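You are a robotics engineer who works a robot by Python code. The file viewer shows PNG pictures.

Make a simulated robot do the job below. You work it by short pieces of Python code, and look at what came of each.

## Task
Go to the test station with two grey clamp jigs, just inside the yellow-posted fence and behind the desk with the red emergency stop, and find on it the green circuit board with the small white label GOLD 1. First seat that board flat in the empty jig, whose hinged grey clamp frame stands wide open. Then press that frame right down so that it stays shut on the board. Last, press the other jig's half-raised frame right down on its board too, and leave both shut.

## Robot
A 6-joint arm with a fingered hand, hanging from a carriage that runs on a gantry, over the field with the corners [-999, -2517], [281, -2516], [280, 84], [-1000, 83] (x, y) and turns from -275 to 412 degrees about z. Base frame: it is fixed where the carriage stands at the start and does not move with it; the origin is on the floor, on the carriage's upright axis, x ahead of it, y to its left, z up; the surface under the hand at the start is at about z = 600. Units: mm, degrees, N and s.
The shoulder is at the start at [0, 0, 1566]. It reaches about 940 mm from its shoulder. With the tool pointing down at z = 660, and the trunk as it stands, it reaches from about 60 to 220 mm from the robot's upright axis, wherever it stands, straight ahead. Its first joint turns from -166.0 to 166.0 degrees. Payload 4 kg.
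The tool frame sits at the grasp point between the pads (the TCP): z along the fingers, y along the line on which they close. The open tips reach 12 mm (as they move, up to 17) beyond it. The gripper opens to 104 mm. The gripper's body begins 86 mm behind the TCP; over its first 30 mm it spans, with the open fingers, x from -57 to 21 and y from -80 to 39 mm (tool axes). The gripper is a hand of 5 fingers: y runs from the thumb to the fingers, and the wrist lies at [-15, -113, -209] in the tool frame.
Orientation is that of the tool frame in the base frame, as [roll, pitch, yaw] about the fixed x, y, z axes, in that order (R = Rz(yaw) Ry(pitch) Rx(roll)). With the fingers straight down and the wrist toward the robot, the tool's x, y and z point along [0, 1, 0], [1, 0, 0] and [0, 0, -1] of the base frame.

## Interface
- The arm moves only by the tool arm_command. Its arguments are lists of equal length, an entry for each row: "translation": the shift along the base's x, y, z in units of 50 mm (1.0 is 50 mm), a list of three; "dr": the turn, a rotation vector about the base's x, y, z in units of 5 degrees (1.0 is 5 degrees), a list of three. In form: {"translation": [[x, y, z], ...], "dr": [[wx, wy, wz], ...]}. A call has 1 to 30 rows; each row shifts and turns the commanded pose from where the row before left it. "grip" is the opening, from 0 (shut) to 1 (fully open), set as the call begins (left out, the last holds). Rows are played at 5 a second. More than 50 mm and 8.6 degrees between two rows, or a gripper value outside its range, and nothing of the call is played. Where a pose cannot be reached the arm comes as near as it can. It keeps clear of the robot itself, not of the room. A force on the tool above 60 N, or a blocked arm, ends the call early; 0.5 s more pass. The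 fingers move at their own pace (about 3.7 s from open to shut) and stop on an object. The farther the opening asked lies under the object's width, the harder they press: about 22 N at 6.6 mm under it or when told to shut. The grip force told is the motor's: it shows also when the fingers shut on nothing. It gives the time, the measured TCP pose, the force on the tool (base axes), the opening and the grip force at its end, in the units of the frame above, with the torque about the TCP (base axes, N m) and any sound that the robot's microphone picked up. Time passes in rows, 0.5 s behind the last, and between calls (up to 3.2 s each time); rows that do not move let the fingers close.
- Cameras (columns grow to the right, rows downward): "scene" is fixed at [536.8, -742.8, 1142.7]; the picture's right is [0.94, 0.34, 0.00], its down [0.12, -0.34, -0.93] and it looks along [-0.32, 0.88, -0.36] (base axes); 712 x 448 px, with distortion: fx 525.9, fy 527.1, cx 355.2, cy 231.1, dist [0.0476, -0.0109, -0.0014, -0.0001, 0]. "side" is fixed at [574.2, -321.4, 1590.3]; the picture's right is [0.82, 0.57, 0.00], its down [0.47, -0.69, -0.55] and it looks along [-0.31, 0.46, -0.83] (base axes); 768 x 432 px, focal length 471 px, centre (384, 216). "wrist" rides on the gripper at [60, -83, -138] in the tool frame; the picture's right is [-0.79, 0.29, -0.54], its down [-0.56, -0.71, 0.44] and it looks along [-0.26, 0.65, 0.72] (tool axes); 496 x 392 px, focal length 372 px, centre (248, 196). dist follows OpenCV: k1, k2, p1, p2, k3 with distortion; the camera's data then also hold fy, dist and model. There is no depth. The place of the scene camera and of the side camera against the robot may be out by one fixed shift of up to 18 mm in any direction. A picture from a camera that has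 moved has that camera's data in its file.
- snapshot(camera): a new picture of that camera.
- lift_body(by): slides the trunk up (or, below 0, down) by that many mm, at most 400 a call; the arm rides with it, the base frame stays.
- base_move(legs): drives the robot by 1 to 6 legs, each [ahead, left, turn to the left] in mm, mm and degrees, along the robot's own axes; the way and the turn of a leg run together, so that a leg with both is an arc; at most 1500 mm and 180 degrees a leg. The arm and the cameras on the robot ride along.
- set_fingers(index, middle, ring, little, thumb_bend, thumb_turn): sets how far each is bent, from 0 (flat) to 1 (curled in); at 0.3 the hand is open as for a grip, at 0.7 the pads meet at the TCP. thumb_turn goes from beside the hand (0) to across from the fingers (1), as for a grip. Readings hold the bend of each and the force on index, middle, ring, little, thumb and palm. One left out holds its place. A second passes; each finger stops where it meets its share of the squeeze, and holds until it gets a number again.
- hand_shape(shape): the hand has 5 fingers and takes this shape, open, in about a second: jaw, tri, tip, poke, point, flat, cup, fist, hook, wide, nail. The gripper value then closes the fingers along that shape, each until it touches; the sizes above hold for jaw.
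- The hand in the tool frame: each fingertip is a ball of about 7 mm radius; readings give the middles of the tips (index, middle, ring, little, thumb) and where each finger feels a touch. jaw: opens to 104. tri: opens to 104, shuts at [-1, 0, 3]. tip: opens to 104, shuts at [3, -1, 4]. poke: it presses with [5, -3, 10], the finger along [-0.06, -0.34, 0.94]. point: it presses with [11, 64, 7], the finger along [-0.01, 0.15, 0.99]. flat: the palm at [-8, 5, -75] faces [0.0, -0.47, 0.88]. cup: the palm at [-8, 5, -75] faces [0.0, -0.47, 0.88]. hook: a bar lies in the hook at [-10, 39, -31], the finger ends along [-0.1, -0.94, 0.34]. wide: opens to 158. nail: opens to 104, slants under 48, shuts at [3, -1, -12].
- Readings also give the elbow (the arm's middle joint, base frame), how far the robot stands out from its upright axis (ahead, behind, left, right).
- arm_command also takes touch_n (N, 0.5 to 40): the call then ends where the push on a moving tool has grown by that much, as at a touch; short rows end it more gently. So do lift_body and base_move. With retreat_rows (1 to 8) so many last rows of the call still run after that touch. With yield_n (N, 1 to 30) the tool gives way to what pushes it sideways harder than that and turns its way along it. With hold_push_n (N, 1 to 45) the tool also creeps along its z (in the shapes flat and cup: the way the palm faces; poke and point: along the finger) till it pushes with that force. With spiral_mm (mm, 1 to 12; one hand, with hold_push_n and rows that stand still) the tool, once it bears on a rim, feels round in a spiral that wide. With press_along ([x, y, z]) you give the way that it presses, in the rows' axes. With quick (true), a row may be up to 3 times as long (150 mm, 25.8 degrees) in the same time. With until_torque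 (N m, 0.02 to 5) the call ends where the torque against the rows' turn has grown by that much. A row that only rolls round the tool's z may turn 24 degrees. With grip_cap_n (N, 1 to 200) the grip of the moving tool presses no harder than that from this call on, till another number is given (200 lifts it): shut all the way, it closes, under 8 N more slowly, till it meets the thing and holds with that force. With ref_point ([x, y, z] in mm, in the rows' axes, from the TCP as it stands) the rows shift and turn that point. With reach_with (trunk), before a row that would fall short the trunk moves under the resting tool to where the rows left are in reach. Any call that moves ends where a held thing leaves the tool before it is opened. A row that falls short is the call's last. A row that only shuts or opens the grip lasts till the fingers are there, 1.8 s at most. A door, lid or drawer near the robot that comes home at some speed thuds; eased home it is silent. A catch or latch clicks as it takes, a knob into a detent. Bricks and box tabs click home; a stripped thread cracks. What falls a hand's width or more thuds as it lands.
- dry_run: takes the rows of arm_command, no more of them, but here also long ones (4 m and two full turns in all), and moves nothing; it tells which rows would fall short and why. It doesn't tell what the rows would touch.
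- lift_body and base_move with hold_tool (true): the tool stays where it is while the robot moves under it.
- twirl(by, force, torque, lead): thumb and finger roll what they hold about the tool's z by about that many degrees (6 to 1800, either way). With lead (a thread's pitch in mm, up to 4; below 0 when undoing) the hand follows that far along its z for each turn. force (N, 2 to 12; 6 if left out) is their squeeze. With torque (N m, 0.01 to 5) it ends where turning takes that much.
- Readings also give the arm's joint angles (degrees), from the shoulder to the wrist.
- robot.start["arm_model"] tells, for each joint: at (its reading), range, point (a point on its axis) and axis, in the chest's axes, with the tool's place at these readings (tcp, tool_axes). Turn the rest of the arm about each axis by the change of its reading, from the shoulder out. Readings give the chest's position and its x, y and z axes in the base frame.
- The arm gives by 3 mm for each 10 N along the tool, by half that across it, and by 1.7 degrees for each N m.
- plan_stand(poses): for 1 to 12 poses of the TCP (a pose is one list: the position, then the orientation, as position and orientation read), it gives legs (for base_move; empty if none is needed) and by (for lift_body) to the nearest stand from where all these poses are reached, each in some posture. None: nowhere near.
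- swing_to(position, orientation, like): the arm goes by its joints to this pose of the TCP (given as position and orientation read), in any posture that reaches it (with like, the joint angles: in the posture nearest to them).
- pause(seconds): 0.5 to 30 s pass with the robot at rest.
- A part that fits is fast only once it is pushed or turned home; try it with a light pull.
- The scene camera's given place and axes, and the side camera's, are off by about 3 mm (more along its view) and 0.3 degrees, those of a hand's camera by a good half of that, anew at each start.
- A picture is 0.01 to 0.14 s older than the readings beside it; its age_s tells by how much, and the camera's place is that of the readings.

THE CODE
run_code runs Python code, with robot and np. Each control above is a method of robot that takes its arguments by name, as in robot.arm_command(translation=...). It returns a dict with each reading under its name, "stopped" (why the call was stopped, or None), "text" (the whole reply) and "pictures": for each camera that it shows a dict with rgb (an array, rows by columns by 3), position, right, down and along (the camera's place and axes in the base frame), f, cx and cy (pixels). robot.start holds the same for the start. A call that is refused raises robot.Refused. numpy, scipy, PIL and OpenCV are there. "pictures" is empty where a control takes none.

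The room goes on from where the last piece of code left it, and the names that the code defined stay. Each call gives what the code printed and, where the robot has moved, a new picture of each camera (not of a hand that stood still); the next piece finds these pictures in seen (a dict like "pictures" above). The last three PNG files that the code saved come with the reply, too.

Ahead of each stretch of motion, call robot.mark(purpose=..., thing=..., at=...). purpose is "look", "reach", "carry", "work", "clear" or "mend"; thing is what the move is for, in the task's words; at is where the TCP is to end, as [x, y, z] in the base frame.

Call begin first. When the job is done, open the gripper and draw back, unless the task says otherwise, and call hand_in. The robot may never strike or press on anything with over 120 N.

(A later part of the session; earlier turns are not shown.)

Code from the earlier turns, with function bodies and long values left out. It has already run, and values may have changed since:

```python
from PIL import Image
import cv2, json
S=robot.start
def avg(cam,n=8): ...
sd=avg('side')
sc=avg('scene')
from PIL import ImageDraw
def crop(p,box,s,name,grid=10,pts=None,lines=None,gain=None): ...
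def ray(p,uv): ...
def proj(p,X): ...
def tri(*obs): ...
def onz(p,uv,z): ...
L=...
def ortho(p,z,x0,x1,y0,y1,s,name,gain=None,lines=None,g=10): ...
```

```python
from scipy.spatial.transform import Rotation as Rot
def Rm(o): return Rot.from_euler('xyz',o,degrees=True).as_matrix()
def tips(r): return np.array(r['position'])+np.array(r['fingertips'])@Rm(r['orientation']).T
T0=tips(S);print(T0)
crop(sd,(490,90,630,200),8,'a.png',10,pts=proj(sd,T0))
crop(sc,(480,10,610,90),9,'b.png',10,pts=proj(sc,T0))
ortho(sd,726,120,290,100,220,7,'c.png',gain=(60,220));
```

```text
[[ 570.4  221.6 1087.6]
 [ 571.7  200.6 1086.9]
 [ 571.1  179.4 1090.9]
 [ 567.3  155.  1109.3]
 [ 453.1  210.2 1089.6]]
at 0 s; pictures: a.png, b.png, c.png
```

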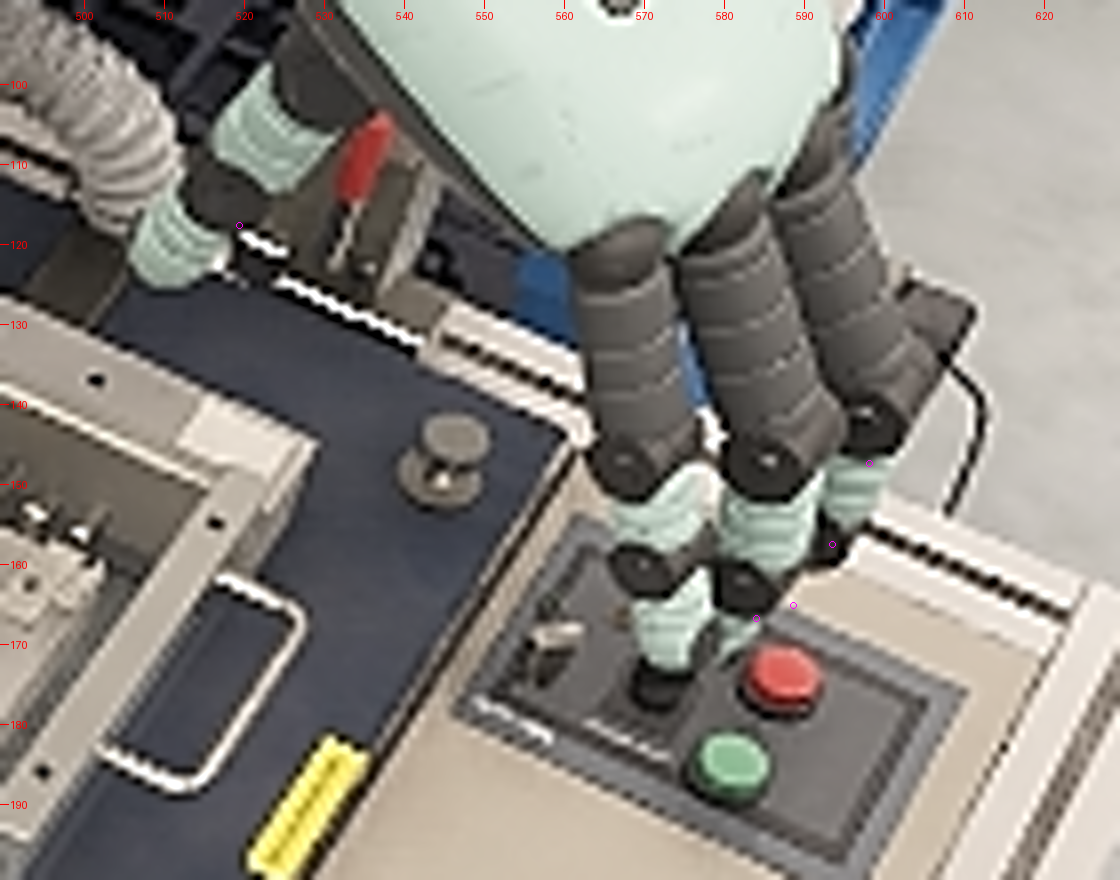

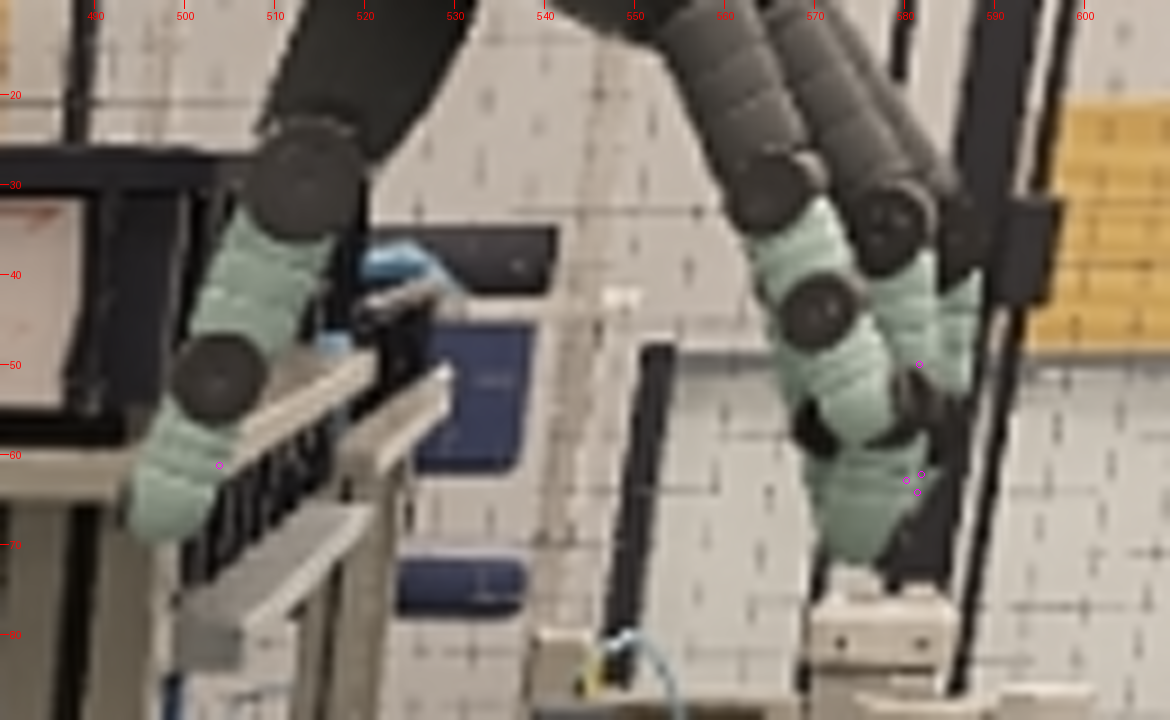

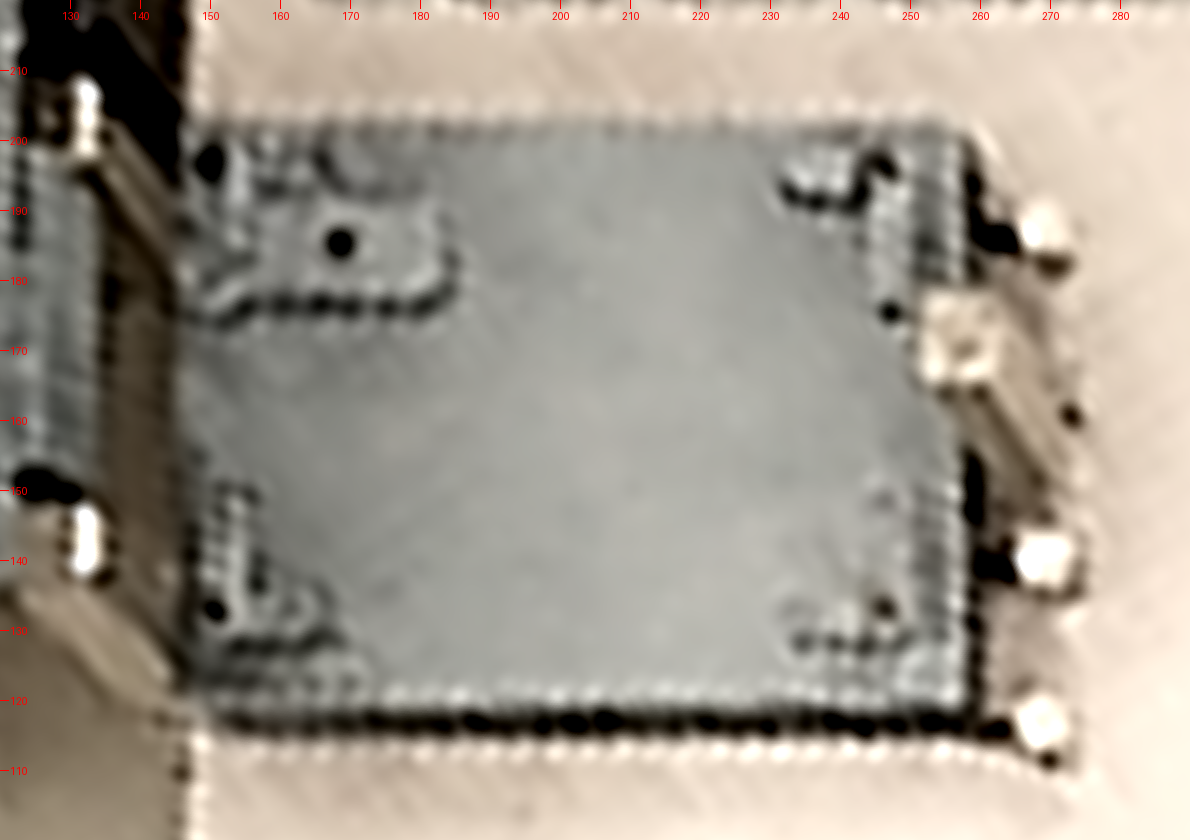

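```python
for n,a,b,T in [('thumb',(510.5,121),(498.3,65.7),T0[4]),('little',(572.5,169.3),(574.7,55),T0[3])]:
    X,e=tri((sd,a),(sc,b));print(n,X,e,T-X)
w0=avg('wrist',4)
crop(w0,(60,170,260,392),5,'a.png',10)
crop(sd,(500,250,650,380),7,'b.png',10)
crop(sc,(530,220,712,400),6,'c.png',10)
AM=S['arm_model']
def fk(q,chest=(0,0,1565.4),head=0):
    R=np.eye(3);t=np.zeros(3);pts=[]
    for i in range(7):
        ax=np.array(AM['axis'][i]);p=np.array(AM['point'][i]);pts.append(R@p+t)
        if np.linalg.norm(ax)<.5: continue
        Ri=Rot.from_rotvec(ax/np.linalg.norm(ax)*np.radians(q[i]-AM['at'][i])).as_matrix()
        t=R@(p-Ri@p)+t;R=R@Ri
    H=Rm([0,0,head]);c=np.array(chest)
    return H@(R@np.array(AM['tcp'])+t)+c,H@R@np.array(AM['tool_axes']).T,np.array(pts)@H.T+c
from scipy.optimize import least_squares
idx=[0,1,3,4,5,6];lo=np.array(AM['range'])[idx,0];hi=np.array(AM['range'])[idx,1]
def ik(p,R,q0,chest=(0,0,1565.4),head=0):
    def f(x):
        q=np.zeros(7);q[idx]=x;pp,RR,_=fk(q,chest,head)
        return np.r_[pp-p,Rot.from_matrix(RR@R.T).as_rotvec()*200]
    s=least_squares(f,np.clip(np.array(q0,float)[idx],lo+.01,hi-.01),bounds=(lo,hi));q=np.zeros(7);q[idx]=s.x
    return q,np.linalg.norm(s.fun)
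print(fk(S['joint angles']))
```

```text
thumb [ 444.6  203.  1083.2] [1. 1.] [8.5 7.2 6.4]
little [ 557.4  148.3 1102.9] [1.3 1.3] [9.9 6.7 6.4]
(array([ 513.1,  209.2, 1091.6]), array([[ 0.,  1.,  0.],
       [ 1., -0.,  0.],
       [ 0.,  0., -1.]]), array([[   0. ,    0. , 1668.2],
       [   0. ,    0. , 1565.4],
       [  33. ,   23.3, 1460.1],
       [ 138.6,   98.1, 1227.9],
       [ 335.3,  237.4, 1289.1],
       [ 399.5,  194.2, 1300.6],
       [ 441.6,  194.2, 1244.8]]))
at 0 s; pictures: a.png, b.png, c.png
```

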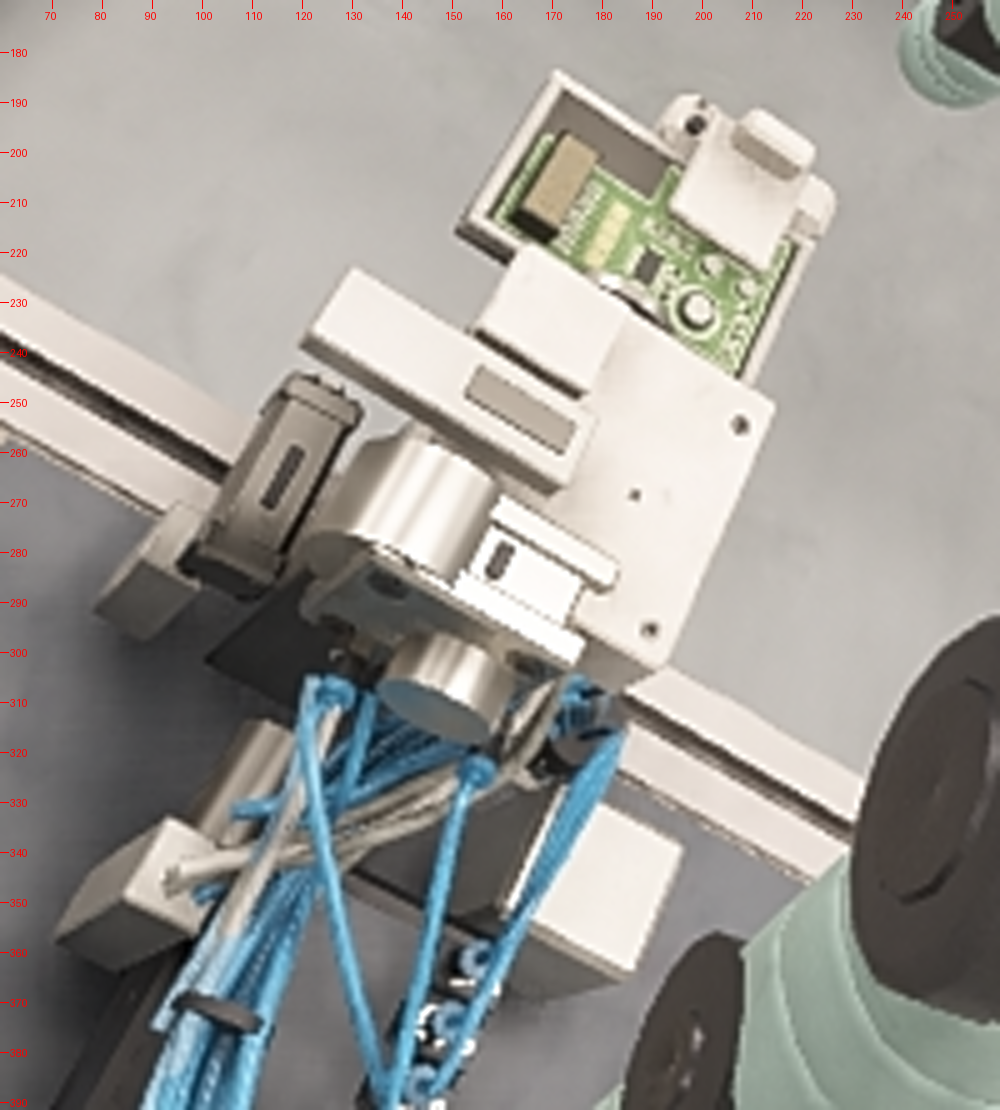

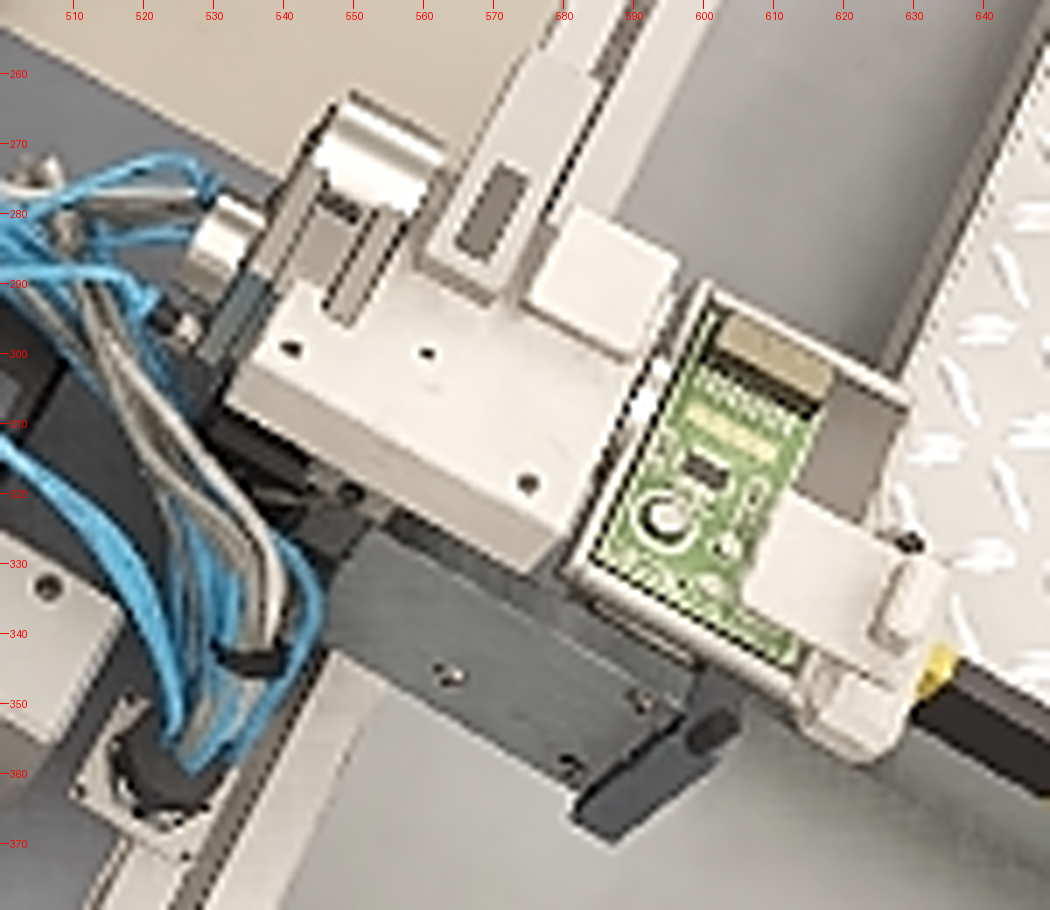

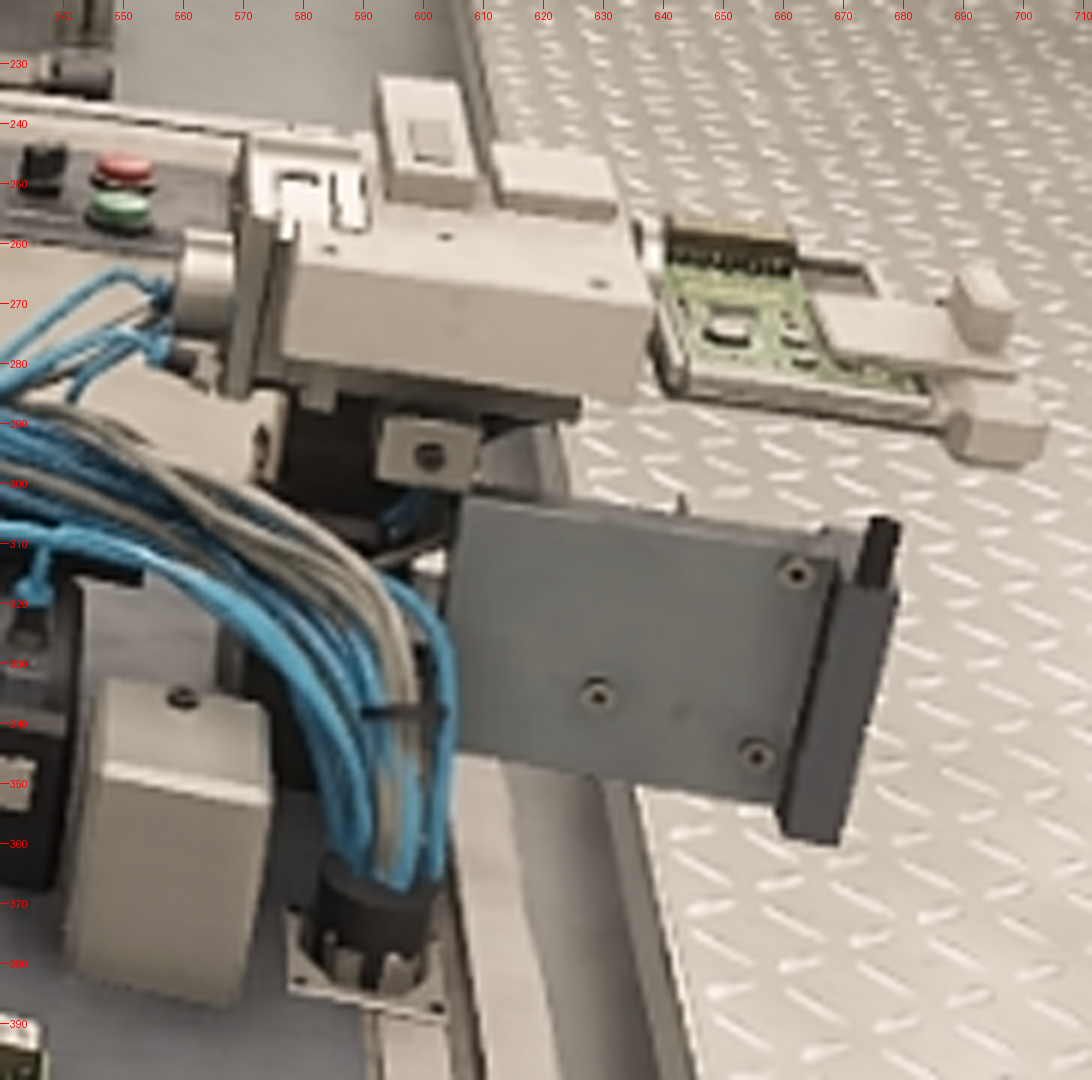

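```python
SH=np.array([9,7,6.4])
sd0,sc0=dict(sd),dict(sc)
sd['position']=sd0['position']+SH; sc['position']=sc0['position']+SH
C3=[('h1',(541,299.3),(584.3,261),(189.5,295.4)),('h2',(560.5,300),(603.7,258.9),(186.4,268.5)),('h3',(575,318.5),(629.3,266.7),(207.6,254.6)),('cap',(594.3,322.7),(650.8,272.6),(198.3,230.5))]
for n,a,b,c in C3:
    X,e=tri((sd,a),(sc,b));print(n,X,e,proj(w0,X),c,tri((sd,a),(sc,b),(w0,c)))
for n,a,b in [('box hole',(506.4,333.3),(559.8,335.7)),('tie',(535,343.5),(596,338)),('shelf corner',(434,46),(407,63)),('blk',(427,26),(392,48)),('table FR',(384,329),(420,334)),('table BR',(461,218),(454,256)),('estop',(181,338),(174,317)),('desk corner',(252,306),(256,303)),('brass',(312,119),(265,214)),('cable low',(350,69),(298,130)),('hose foot',(401,118),(347,240)),('rail corner',(290,153),(248,240))]:
    print(n,*tri((sd,a),(sc,b)))
crop(sc,(230,0,420,270),4.5,'a.png',10)
crop(sd,(260,0,460,220),5.5,'b.png',10)
```

```text
h1 [625.  136.6 792.9] [2.1 2.1] [[189.9 294.7]] (189.5, 295.4) (array([624.8, 136.7, 792.7]), array([1.9, 2.4, 0.6]))
h2 [654.9 155.3 793.4] [2. 2.] [[187.2 267.9]] (186.4, 268.5) (array([654.6, 155.7, 792.8]), array([1.7, 2.3, 0.7]))
h3 [690.4 136.6 793. ] [2. 2.] [[208.3 253.6]] (207.6, 254.6) (array([690. , 136.8, 792.6]), array([1.6, 2.5, 1. ]))
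cap [724.6 156.2 779.7] [2.6 2.6] [[201.5 230.8]] (198.3, 230.5) (array([724.9, 159.2, 777. ]), array([2.5, 3.3, 1.1]))
box hole [603.7  97.  670.4] [2. 2.]
tie [659.7 110.4 670.3] [1.4 1.4]
shelf corner [ 270.8  299.2 1087.2] [4.7 4.7]
blk [ 242.6  309.4 1111.8] [0.9 0.9]
table FR [401.2 -48.9 714.6] [0.1 0.1]
table BR [398.3 260.  716.4] [0. 0.]
estop [ 151.8 -287.8  825.7] [0.2 0.2]
desk corner [ 194.4 -172.6  792.8] [0.4 0.4]
brass [-53.2 292.  742.8] [0.5 0.5]
cable low [ 46.5 314.2 936.4] [15.8 15.8]
hose foot [ 52.8 549.6 594.6] [0.8 0.8]
rail corner [-40.7 188.7 718.4] [0.8 0.8]
at 0 s; pictures: a.png, b.png
```

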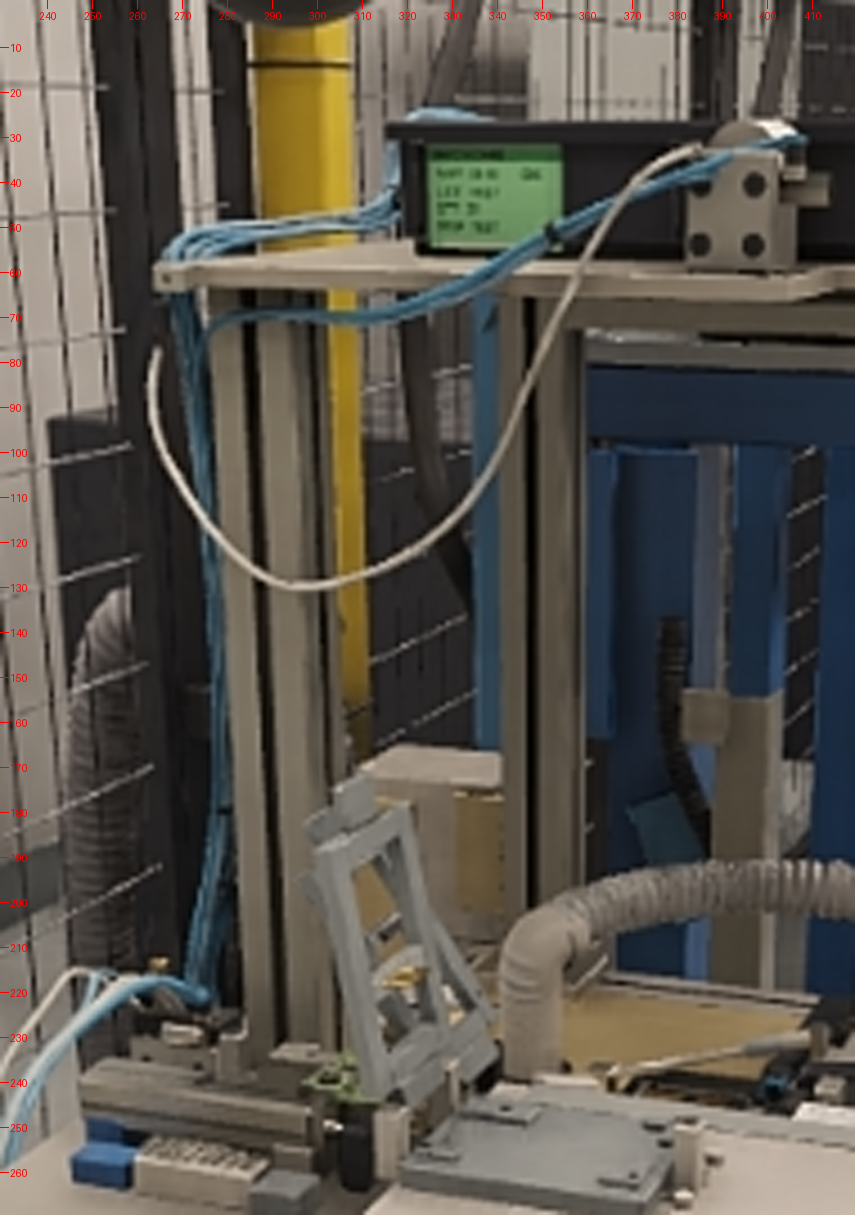

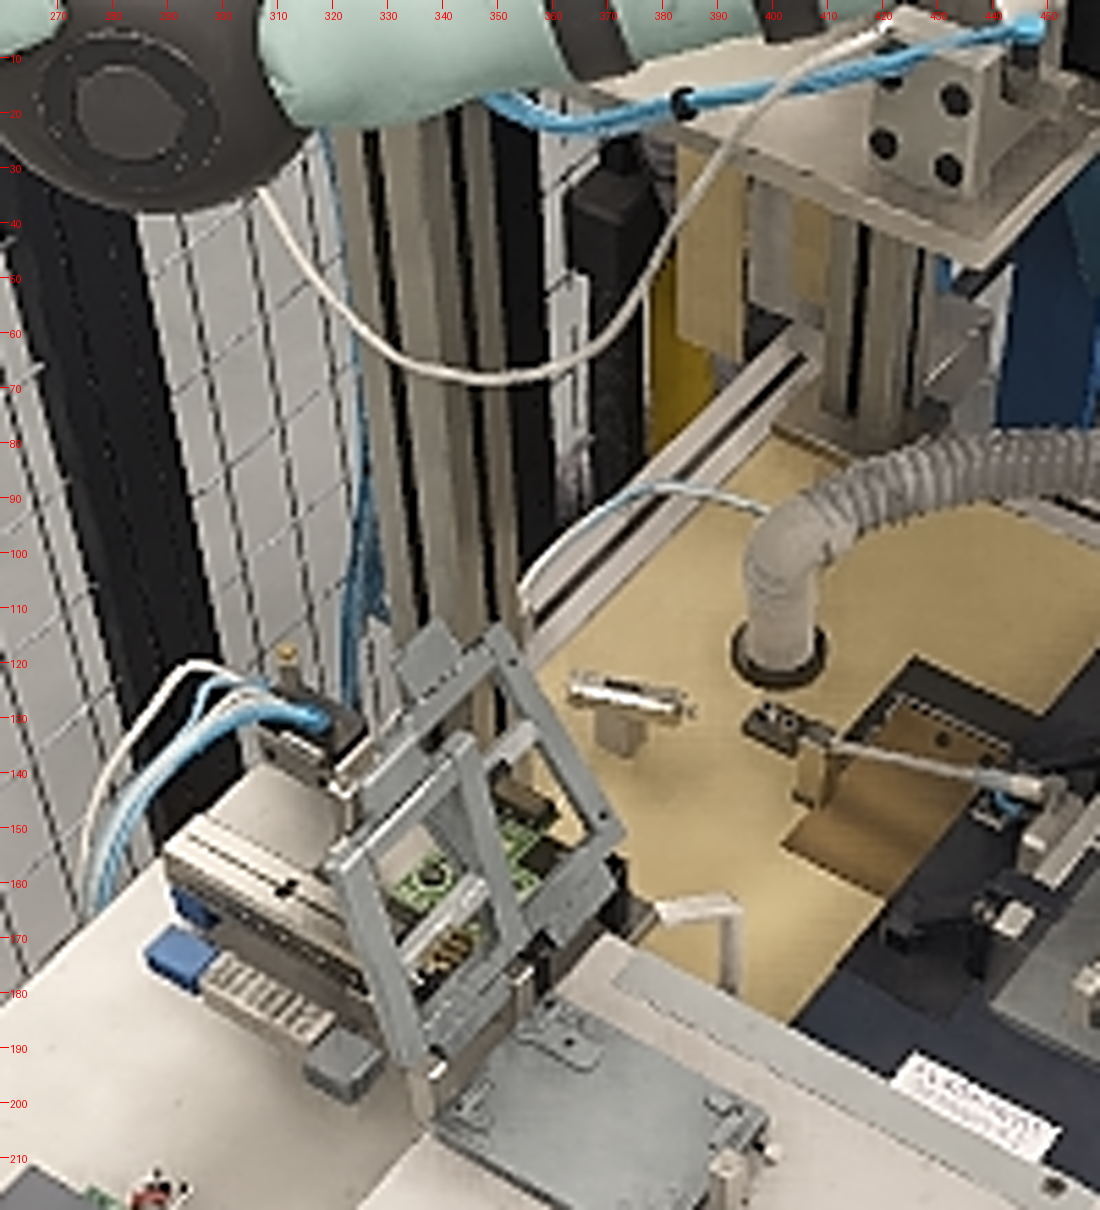

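```python
def Rt(yaw,ry=0,rx=0): return Rot.from_euler('xy',[rx,ry],degrees=True).as_matrix()@Rm([180,0,yaw])
keys=[((568,-26,760),Rt(90)),((568,-26,600),Rt(90)),((520,-10,800),Rt(100)),((215,168,790),Rt(180)),((215,168,730),Rt(180)),((215,150,920),Rt(180)),((90,168,910),Rt(180,-20)),((95,168,860),Rt(180,-20)),((275,168,765),Rt(180)),((100,250,900),Rt(180)),((10,250,745),Rt(180))]
res=[]
for cx in (0,100,200):
  for cy in (0,-100,-200,-300):
    for cz in (1565,1465,1365):
        q=np.array(S['joint angles']);m=1e9;ez=1e9;E=0;Q=[]
        for p,R in keys:
            q,e=ik(np.array(p),R,q,(cx,cy,cz));E=max(E,e)
            m=min(m,(q[idx]-lo).min(),(hi-q[idx]).min());ez=min(ez,fk(q,(cx,cy,cz))[2][3][2]);Q.append(q)
        res.append((cx,cy,cz,E,m,ez,Q));print(cx,cy,cz,round(E,1),round(m,1),round(ez))
print(robot.plan_stand(poses=[list(map(float,p))+list(Rot.from_matrix(R).as_euler('xyz',degrees=True)) for p,R in keys]))
```

```text
0 0 1565 178.2 0.0 1187
0 0 1465 94.1 0.0 1087
0 0 1365 96.9 0.0 987
0 -100 1565 180.1 10.3 1187
0 -100 1465 95.9 0.0 1087
0 -100 1365 67.9 0.0 987
0 -200 1565 192.0 0.0 1189
0 -200 1465 109.3 3.3 1089
0 -200 1365 44.7 0.0 987
0 -300 1565 213.4 10.1 1190
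0 -300 1465 133.1 10.0 1089
0 -300 1365 58.6 0.0 1005
100 0 1565 131.1 0.0 1188
100 0 1465 45.8 0.0 1087
100 0 1365 78.1 0.0 987
100 -100 1565 133.1 10.3 1187
100 -100 1465 44.2 0.0 1087
100 -100 1365 47.9 0.0 987
100 -200 1565 146.0 10.3 1188
100 -200 1465 59.3 10.3 1087
100 -200 1365 33.5 0.0 987
100 -300 1565 168.8 10.2 1190
100 -300 1465 85.3 10.3 1091
100 -300 1365 47.0 0.0 992
200 0 1565 93.0 0.0 1187
200 0 1465 72.7 0.0 1090
200 0 1365 76.1 0.0 987
200 -100 1565 95.1 2.5 1188
200 -100 1465 35.9 0.0 1087
200 -100 1365 88.4 0.0 987
200 -200 1565 109.2 10.3 1187
200 -200 1465 20.5 0.0 1087
200 -200 1365 25.8 0.0 987
200 -300 1565 133.3 9.9 1188
200 -300 1465 48.4 10.2 1088
200 -300 1365 26.6 0.0 988
{'stopped': None, 'text': 'legs: [[75.0, -300.0, 0.0]]\nby: -300.0', 'legs': [[75.0, -300.0, 0.0]], 'by': -300.0, 'pictures': {}}
at 0 s; pictures: scene, wrist, side
```

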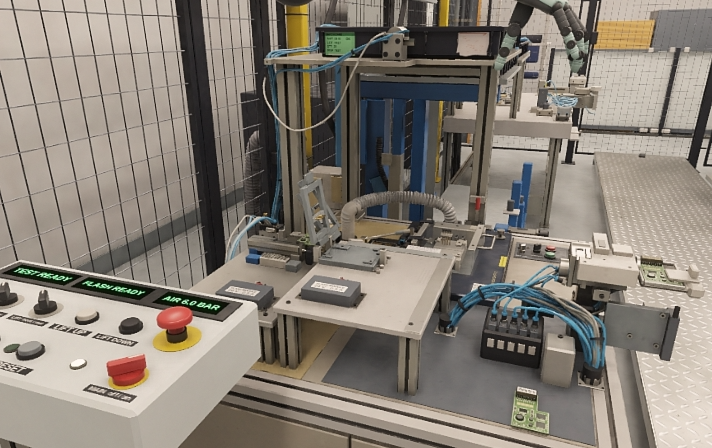

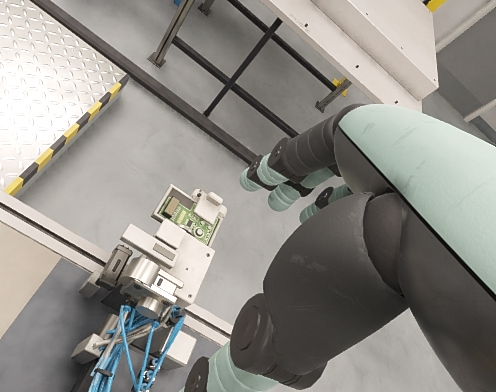

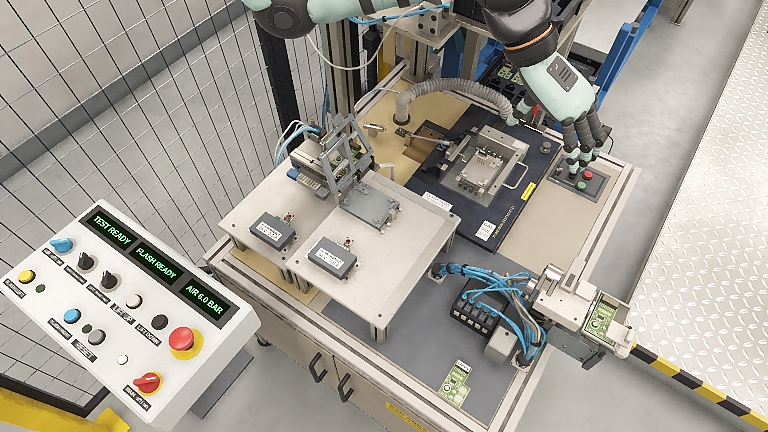

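```python
from scipy.spatial.transform import Slerp
import time
def follow(keys,q,chest,n=3,head=0):
    out=[];q,e=ik(np.array(keys[0][0],float),keys[0][1],q,chest,head);out.append((q,e,True))
    for (p0,R0),(p1,R1) in zip(keys[:-1],keys[1:]):
        sl=Slerp([0,1],Rot.from_matrix([R0,R1]))
        for k in range(1,n+1):
            s=k/n;q,e=ik(np.array(p0)*(1-s)+np.array(p1)*s,sl(s).as_matrix(),q,chest,head);out.append((q,e,k==n))
    return out
t=time.time()
for ch in [(200,-200,1400),(280,-200,1420),(280,-280,1400),(200,-270,1370),(75,-300,1265)]:
    k0=[((512+ch[0],210+ch[1],1091+ch[2]-1565),Rt(90))]
    o=follow(k0+keys,S['joint angles'],ch)
    print(ch)
    for (q,e,_),k in zip([x for x in o if x[2]],k0+keys): print('  ',k[0],q,round(e,1),fk(q,ch)[2][3])
print(time.time()-t)
```

```text
(200, -200, 1400)
   (712, 10, 926) [-35.5  21.    0.   91.9  68.1 -67.9 -36.9] 0.0 [ 338.3 -101.4 1062.6]
   (568, -26, 760) [-41.4  -6.9   0.   94.   39.  -50.8   3.1] 0.0 [ 193.9 -205.4 1022.3]
   (568, -26, 600) [-37.9   4.2   0.   49.4  23.4 -21.2  23. ] 0.0 [ 251.4 -159.9 1027.9]
   (520, -10, 800) [-47.8 -13.2   0.  107.2  41.3 -56.1  -4.4] 0.0 [ 166.7 -236.6 1025.5]
   (215, 168, 790) [-80.2 -16.    0.  107.5 -10.1 -54.5   0.4] 0.0 [ 188.5 -266.7 1028.3]
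   (215, 168, 730) [-81.  -14.4   0.   95.5  -7.5 -44.1  -1.9] 0.0 [ 191.  -256.7 1026.6]
   (215, 150, 920) [-63.8  -7.2   0.  129.9 -84.  -74.6  62.4] 1.2 [ 195.8 -208.5 1022.3]
   (90, 168, 910) [-107.6    5.     0.   116.4  -84.  -115.    88.3] 17.8 [ 178.8 -133.3 1028.8]
   (95, 168, 860) [-107.1    6.3    0.   108.4  -84.  -114.6   90.8] 44.4 [ 176.9 -124.9 1030.5]
   (275, 168, 765) [-63.5 -12.8   0.  100.4 -25.2 -50.8  -1.7] 0.0 [ 179.1 -241.8 1025.1]
   (100, 250, 900) [-114.7    3.3    0.   110.3   54.2  -71.9  -32.6] 0.0 [ 175.3 -146.4 1026.9]
   (10, 250, 745) [-123.2    5.     0.    78.2   29.   -47.1    5.5] 0.0 [ 161.7 -141.5 1028.7]
(280, -200, 1420)
   (792, 10, 946) [-35.5  21.    0.   91.9  68.1 -67.9 -36.9] 0.0 [ 418.3 -101.4 1082.6]
   (568, -26, 760) [-56.8 -14.9   0.   97.   49.1 -48.2   9.9] 0.0 [ 246.9 -250.6 1047.1]
   (568, -26, 600) [-52.   -2.5   0.   51.6  30.6 -21.1  33.6] 0.0 [ 292.8 -183.6 1042.8]
   (520, -10, 800) [-68.7 -20.2   0.  108.7  57.1 -52.2   2.1] 0.0 [ 245.6 -288.4 1054.3]
   (215, 168, 790) [-105.6  -15.     0.   103.2   14.9  -51.2    0.8] 0.0 [ 296.4 -259.1 1047.2]
   (215, 168, 730) [-104.6  -13.     0.    90.5   11.6  -40.9    4.1] 0.0 [ 292.  -246.3 1045.2]
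   (215, 150, 920) [-119.   -11.3    0.   126.6   65.3  -71.3  -40.2] 0.0 [ 297.8 -232.1 1044. ]
   (90, 168, 910) [-144.3    3.3    0.   104.1   84.   -50.5  -46.2] 40.7 [ 231.8 -165.4 1046.9]
   (95, 168, 860) [-145.1    5.5    0.    93.6   84.   -49.8  -40.4] 17.0 [ 219.8 -158.1 1049.4]
   (275, 168, 765) [-86.9 -15.3   0.   98.9  -2.7 -46.6  -0.5] 0.0 [ 276.6 -262.9 1047.5]
   (100, 250, 900) [-126.6    7.8    0.   101.1   61.2  -65.8  -28.2] 0.0 [ 227.4 -129.3 1052.6]
   (10, 250, 745) [-133.    13.9    0.    62.4   33.7  -42.2   12.6] 0.0 [ 193.4 -107.3 1064.1]
(280, -280, 1400)
   (792, -70, 926) [-35.5  21.    0.   91.9  68.1 -67.9 -36.9] 0.0 [ 418.3 -181.4 1062.6]
   (568, -26, 760) [-67.6  -4.2   0.   91.   63.8 -51.7   4.8] 0.0 [ 283.7 -271.  1022.3]
   (568, -26, 600) [-63.    5.5   0.   46.3  37.1 -27.3  38.4] 0.0 [ 313.3 -214.6 1029.4]
   (520, -10, 800) [-77.1  -7.4   0.  102.6  73.8 -54.7  -8.3] 0.0 [ 277.5 -290.9 1022.4]
   (215, 168, 790) [-101.2   -3.5    0.    96.1   11.9  -55.5   -0.9] 0.0 [ 277.2 -266.  1022.5]
   (215, 168, 730) [-100.6   -2.1    0.    83.8    8.9  -44.8    2.1] 0.0 [ 275.6 -256.6 1023. ]
   (215, 150, 920) [-112.     2.5    0.   117.    67.9  -75.9  -49.3] 0.0 [ 259.7 -229.8 1026.1]
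   (90, 168, 910) [-136.2   16.1    0.    92.6   84.   -51.7  -53.1] 24.3 [ 178.9 -183.  1049.2]
   (95, 168, 860) [-136.8   17.4    0.    83.    83.2  -51.   -46.9] 0.0 [ 172.1 -178.5 1052.5]
   (275, 168, 765) [-87.8  -3.9   0.   92.   -2.1 -51.1  -0.1] 0.0 [ 280.5 -267.8 1022.4]
   (100, 250, 900) [-119.2   17.7    0.    90.3   49.2  -67.2  -22.8] 0.0 [ 206.8 -149.  1053.3]
   (10, 250, 745) [-125.6   25.1    0.    49.2   27.1  -39.5   11.8] 0.0 [ 167.2 -122.7 1075.6]
(200, -270, 1370)
   (712, -60, 896) [-35.5  21.    0.   91.9  68.1 -67.9 -36.9] 0.0 [ 338.3 -171.4 1032.6]
   (568, -26, 760) [-52.8   1.1   0.   91.2  55.4 -54.4  -3.2] 0.0 [ 227.1 -234.3  994.9]
   (568, -26, 600) [-48.7   8.4   0.   50.3  31.  -28.5  26.3] 0.0 [ 260.7 -200.8 1003.6]
   (520, -10, 800) [-60.   -2.9   0.  103.9  63.7 -59.  -16.5] 0.0 [ 209.1 -254.2  992.7]
   (215, 168, 790) [-82.5  -5.6   0.  103.5  -9.2 -60.8   2.1] 0.0 [ 200.1 -269.4  992.2]
   (215, 168, 730) [-83.2  -5.    0.   92.3  -6.4 -50.3  -0.5] 0.0 [ 200.5 -265.5  992.2]
   (215, 150, 920) [-95.4  -0.4   0.  124.4  48.7 -85.7 -44.3] 0.0 [ 196.7 -235.3  993.8]
   (90, 168, 910) [-128.1    7.9    0.   109.5   84.   -54.7  -64. ] 32.3 [ 145.  -199.8 1002.9]
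   (95, 168, 860) [-128.5    9.1    0.   100.7   84.   -54.   -59.4] 8.2 [ 139.7 -194.2 1004.8]
   (275, 168, 765) [-69.5  -3.3   0.   96.8 -22.3 -56.2   2.2] 0.0 [ 205.5 -255.3  992.5]
   (100, 250, 900) [-110.4   14.4    0.   101.3   52.6  -74.7  -35. ] 0.0 [ 154.6 -148.  1015.4]
   (10, 250, 745) [-117.6   14.2    0.    71.6   25.3  -49.2    3. ] 0.0 [ 140.4 -156.2 1014.7]
(75, -300, 1265)
   (587, -90, 791) [-35.5  21.    0.   91.9  68.1 -67.9 -36.9] 0.0 [ 213.3 -201.4  927.6]
   (568, -26, 760) [-43.   21.6   0.   84.1  63.2 -62.6 -23.6] 0.0 [ 201.7 -181.7  929.3]
   (568, -26, 600) [-39.2  20.    0.   55.3  30.2 -40.9  12.2] 0.0 [ 202.2 -196.2  924.7]
   (520, -10, 800) [-47.8  20.4   0.   96.3  80.  -68.  -47.4] 0.0 [ 186.8 -176.8  925.8]
   (215, 168, 790) [-54.9  14.8   0.  103.1 -79.7 -69.4  49.8] 0.0 [ 150.9 -191.9  911. ]
   (215, 168, 730) [-57.6   7.4   0.   97.8 -49.  -64.7  19.3] 0.0 [ 121.  -227.4  897.1]
   (215, 150, 920) [-54.7  12.    0.  124.6 -84.  -70.2  60. ] 66.0 [ 141.4 -206.2  905.1]
   (90, 168, 910) [ -86.7   15.2    0.   124.8  -53.3 -107.3   37.1] 0.0 [  82.7 -165.6  912. ]
   (95, 168, 860) [ -83.7   14.3    0.   118.5  -76.7 -102.2   59. ] 0.0 [  89.1 -171.5  910. ]
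   (275, 168, 765) [-48.6  16.    0.   94.4 -70.2 -65.   33.2] 0.0 [ 167.6 -195.1  914.1]
   (100, 250, 900) [-75.3  26.9   0.  104.1 -84.  -81.9  72.9] 25.3 [ 126.6 -103.1  946.8]
   (10, 250, 745) [-99.1  12.6   0.   92.5  14.6 -67.8  -6.3] 0.0 [  56.2 -182.6  906.4]
2.2136969566345215
at 0 s; pictures: none, as the robot has not moved
```

```python
for ch,up in [((140,-190,1380),110),((160,-170,1390),110),((130,-150,1380),130)]:
    k0=[((512+ch[0],210+ch[1],1091+ch[2]-1565),Rt(90))]
    o=follow(k0+keys[:2],S['joint angles'],ch)
    print(ch)
    for (q,e,_),k in zip([x for x in o if x[2]],k0+keys): print('  ',k[0],q,round(e,1),fk(q,ch)[2][3])
    ch2=(ch[0],ch[1],ch[2]+up);k1=[((568,-26,630+up),Rt(90))]+keys[2:]
    o=follow(k1,o[-1][0],ch2)
    for (q,e,_),k in zip([x for x in o if x[2]],k1): print('  ',k[0],q,round(e,1),fk(q,ch2)[2][3],fk(q,ch2)[2][4])
```

```text
(140, -190, 1380)
   (652, 20, 906) [-35.5  21.    0.   91.9  68.1 -67.9 -36.9] 0.0 [ 278.3  -91.4 1042.6]
   (568, -26, 760) [-32.3  -0.6   0.   91.2  32.7 -53.5  -0.5] 0.0 [ 168.3 -172.1 1003.7]
   (568, -26, 600) [-29.5   9.6   0.   47.2  18.7 -22.4  16.9] 0.0 [ 227.1 -140.8 1015.7]
   (568, -26, 740) [-29.8   5.7   0.   59.   20.2 -29.9  14.2] 0.0 [ 204.7 -153.  1119.6] [383.7 -50.5 980.6]
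   (520, -10, 800) [-32.8  -5.5   0.   83.6  18.2 -41.8   6.2] 0.0 [ 141.  -189.3 1112.2] [ 336.6  -63.3 1024.6]
   (215, 168, 790) [-63.9 -11.9   0.   87.6 -20.2 -39.8  -8.2] 0.0 [ 122.  -226.6 1114.4] [ 222.9  -21.1 1017.4]
   (215, 168, 730) [-64.8  -7.6   0.   71.8 -17.  -28.8 -12.2] 0.0 [ 134.5 -201.5 1112.4] [222.  -16.  971.7]
   (215, 150, 920) [-55.7 -16.    0.  115.1 -42.9 -60.1  10.3] 0.0 [ 102.1 -245.6 1118.3] [ 242.1  -40.1 1120.2]
   (90, 168, 910) [-130.    -8.     0.   105.7   73.1  -51.5  -42.4] 0.0 [ 149.5 -201.4 1112.5] [ -10.2  -10.8 1108.6]
   (95, 168, 860) [-127.4   -9.9    0.    97.    59.1  -47.2  -27.5] 0.0 [ 156.6 -211.7 1113.2] [   8.6  -18.  1063.7]
   (275, 168, 765) [-51.1  -5.8   0.   76.8 -28.3 -37.  -14.9] 0.0 [ 139.5 -190.6 1112.2] [277.9 -19.3 996.7]
   (100, 250, 900) [-96.1  -5.4   0.  101.5   7.1 -59.   -1.2] 0.0 [ 139.8 -188.2 1112.2] [ 113.5   58.9 1101. ]
   (10, 250, 745) [-112.9    4.5    0.    61.7   15.8  -30.4   10.5] 0.0 [ 113.9 -128.3 1118.2] [ 32.2  65.  984.6]
(160, -170, 1390)
   (672, 40, 916) [-35.5  21.    0.   91.9  68.1 -67.9 -36.9] 0.0 [ 298.3  -71.4 1052.6]
   (568, -26, 760) [-30.6  -4.7   0.   93.7  29.9 -52.1   0.9] 0.0 [ 165.5 -166.8 1012.3]
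   (568, -26, 600) [-27.9   6.    0.   49.9  17.6 -21.2  16.3] 0.0 [ 227.8 -134.2 1020.1]
   (568, -26, 740) [-28.2   2.1   0.   61.4  18.9 -28.5  13.9] 0.0 [ 205.2 -145.8 1125.7] [384.4 -49.9 982.3]
   (520, -10, 800) [-31.1  -9.1   0.   85.2  16.4 -39.8   6.5] 0.0 [ 140.6 -181.7 1122.9] [ 337.2  -63.2 1027.3]
   (215, 168, 790) [-67.1 -15.2   0.   88.4 -17.1 -37.2  -8.1] 0.0 [ 135.8 -227.2 1127.4] [ 223.3  -20.3 1020.7]
   (215, 168, 730) [-67.9 -10.5   0.   72.4 -14.6 -26.3 -11.4] 0.0 [ 148.1 -199.3 1123.5] [223.2 -14.7 974.8]
   (215, 150, 920) [-59.4 -20.8   0.  116.6 -35.2 -57.9   5.5] 0.0 [ 109.8 -254.7 1135.3] [ 236.4  -41.  1122.8]
   (90, 168, 910) [-136.8   -8.5    0.   104.2   77.7  -50.2  -39.7] 0.0 [ 173.4 -182.6 1122.7] [  -7.6  -12.5 1110. ]
   (95, 168, 860) [-134.5  -10.3    0.    95.3   63.9  -46.6  -24.4] 0.0 [ 181.  -191.3 1123.4] [  11.5  -19.1 1064.7]
   (275, 168, 765) [-52.1  -9.3   0.   78.2 -26.8 -35.  -15.7] 0.0 [ 145.4 -188.8 1123. ] [277.9 -18.4 999.4]
   (100, 250, 900) [-101.6   -7.9    0.   102.2   12.9  -57.2   -1.6] 0.0 [ 162.9 -184.3 1122.5] [ 113.2   58.6 1103.5]
   (10, 250, 745) [-118.1    3.8    0.    60.3   18.9  -29.1   13.6] 0.0 [ 130.5 -114.8 1127.4] [ 33.9  66.  986.5]
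(130, -150, 1380)
   (642, 60, 906) [-35.5  21.    0.   91.9  68.1 -67.9 -36.9] 0.0 [ 268.3  -51.4 1042.6]
   (568, -26, 760) [-24.   -2.2   0.   92.8  24.3 -53.6  -0.5] 0.0 [ 151.4 -140.5 1002.9]
   (568, -26, 600) [-21.7   8.1   0.   49.5  13.9 -22.   12.3] 0.0 [ 213.8 -116.6 1013.1]
   (568, -26, 760) [-21.9   4.3   0.   60.9  15.  -29.4  10.4] 0.0 [ 191.  -125.4 1138. ] [ 383.5  -47.9 1000.9]
   (520, -10, 800) [-23.2  -5.9   0.   80.2  10.  -37.7   4.5] 0.0 [ 129.  -150.4 1132.2] [ 337.4  -61.2 1030. ]
   (215, 168, 790) [-55.6 -15.2   0.   86.2 -25.  -36.5 -13.2] 0.0 [  94.9 -201.3 1137.4] [ 219.4  -19.4 1022.2]
   (215, 168, 730) [-56.7 -10.2   0.   69.6 -21.5 -25.6 -18. ] 0.0 [ 113.8 -174.6 1133.4] [219.6 -13.5 976.2]
   (215, 150, 920) [-45.8 -20.5   0.  114.7 -48.5 -55.9   5.3] 0.0 [  62.9 -218.9 1144.6] [ 235.9  -41.3 1125.4]
   (90, 168, 910) [-134.6  -14.5    0.   107.1   71.9  -49.5  -35. ] 0.0 [ 170.4 -190.9 1136.6] [  -3.3  -14.9 1110.6]
   (95, 168, 860) [-131.6  -15.5    0.    97.7   58.6  -45.   -21.1] 0.0 [ 172.8 -198.2 1137.7] [  14.4  -19.9 1067.3]
   (275, 168, 765) [-42.6  -8.    0.   74.5 -32.6 -34.8 -20.9] 0.0 [ 119.1 -160.  1132.5] [ 274.1  -17.3 1000.4]
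   (100, 250, 900) [-94.2 -11.5   0.  103.7   4.4 -55.2  -0.3] 0.0 [ 132.8 -188.  1134.1] [ 114.7   58.5 1106.2]
   (10, 250, 745) [-114.2   -0.3    0.    63.1   16.1  -27.4   12.2] 0.0 [ 115.3 -117.2 1133.9] [ 32.6  66.8 988.5]
at 0 s; pictures: none, as the robot has not moved
```

```python
def show(r):
    print({k:r[k] for k in r if k in('stopped','t','position','orientation','contact_force','wrist_torque','grip_width','grip_force','finger forces','fingertips','joint angles','chest position','robot x, y, heading','bend') or k not in S})
robot.mark(purpose='reach',thing='green circuit board labelled GOLD 1',at=[568,-26,606])
r=robot.base_move(legs=[[140,-190,0]]);show(r)
w1=avg('wrist',2)
if not r['stopped']:
    r=robot.lift_body(by=-185);show(r)
    w2=avg('wrist',4)
    print(proj(w2,[[561,8,613],[568,-26,602]]))
```

```text
{'stopped': None, 't': 1.9, 'position': [652.0, 22.6, 1091.8], 'orientation': [180.0, 0.0, 90.0], 'contact_force': [-0.5, -0.4, 0.0], 'wrist_torque': [0.0, 0.03, 0.01], 'grip_width': 103.9, 'grip_force': 0.1, 'bend': [0.3, 0.3, 0.3, 0.3, 0.3, 0.98], 'finger forces': [0.1, 0.1, 0.0, 0.1, 0.0, 0.0], 'fingertips': [[11.0, 58.2, 3.4], [-10.0, 59.5, 4.1], [-31.2, 58.9, 0.1], [-55.6, 55.1, -18.3], [-0.4, -59.1, 1.4]], 'joint angles': [-35.3, 21.0, 0.0, 91.9, 67.7, -67.9, -36.6], 'robot x, y, heading': [139.6, -183.6, -0.1], 'chest position': [140.5, -188.7, 1565.8]}
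{'stopped': None, 't': 4.7, 'position': [652.7, 20.1, 905.7], 'orientation': [180.0, 0.0, 90.0], 'contact_force': [-0.4, 0.2, -0.9], 'wrist_torque': [-0.01, 0.0, 0.03], 'grip_width': 103.9, 'grip_force': 0.1, 'bend': [0.3, 0.3, 0.3, 0.3, 0.3, 0.98], 'finger forces': [0.0, 0.1, 0.1, 0.1, 0.1, 0.0], 'fingertips': [[11.0, 58.2, 3.4], [-10.0, 59.5, 4.1], [-31.2, 58.9, 0.1], [-55.6, 55.1, -18.3], [-0.4, -59.1, 1.4]], 'joint angles': [-35.3, 20.9, 0.0, 91.9, 67.6, -67.9, -36.5], 'robot x, y, heading': [139.9, -184.1, -0.1], 'chest position': [140.3, -188.0, 1382.1]}
[[ 41.7 465.8]
 [ 79.  469.4]]
at 5 s; pictures: scene, wrist, side
```

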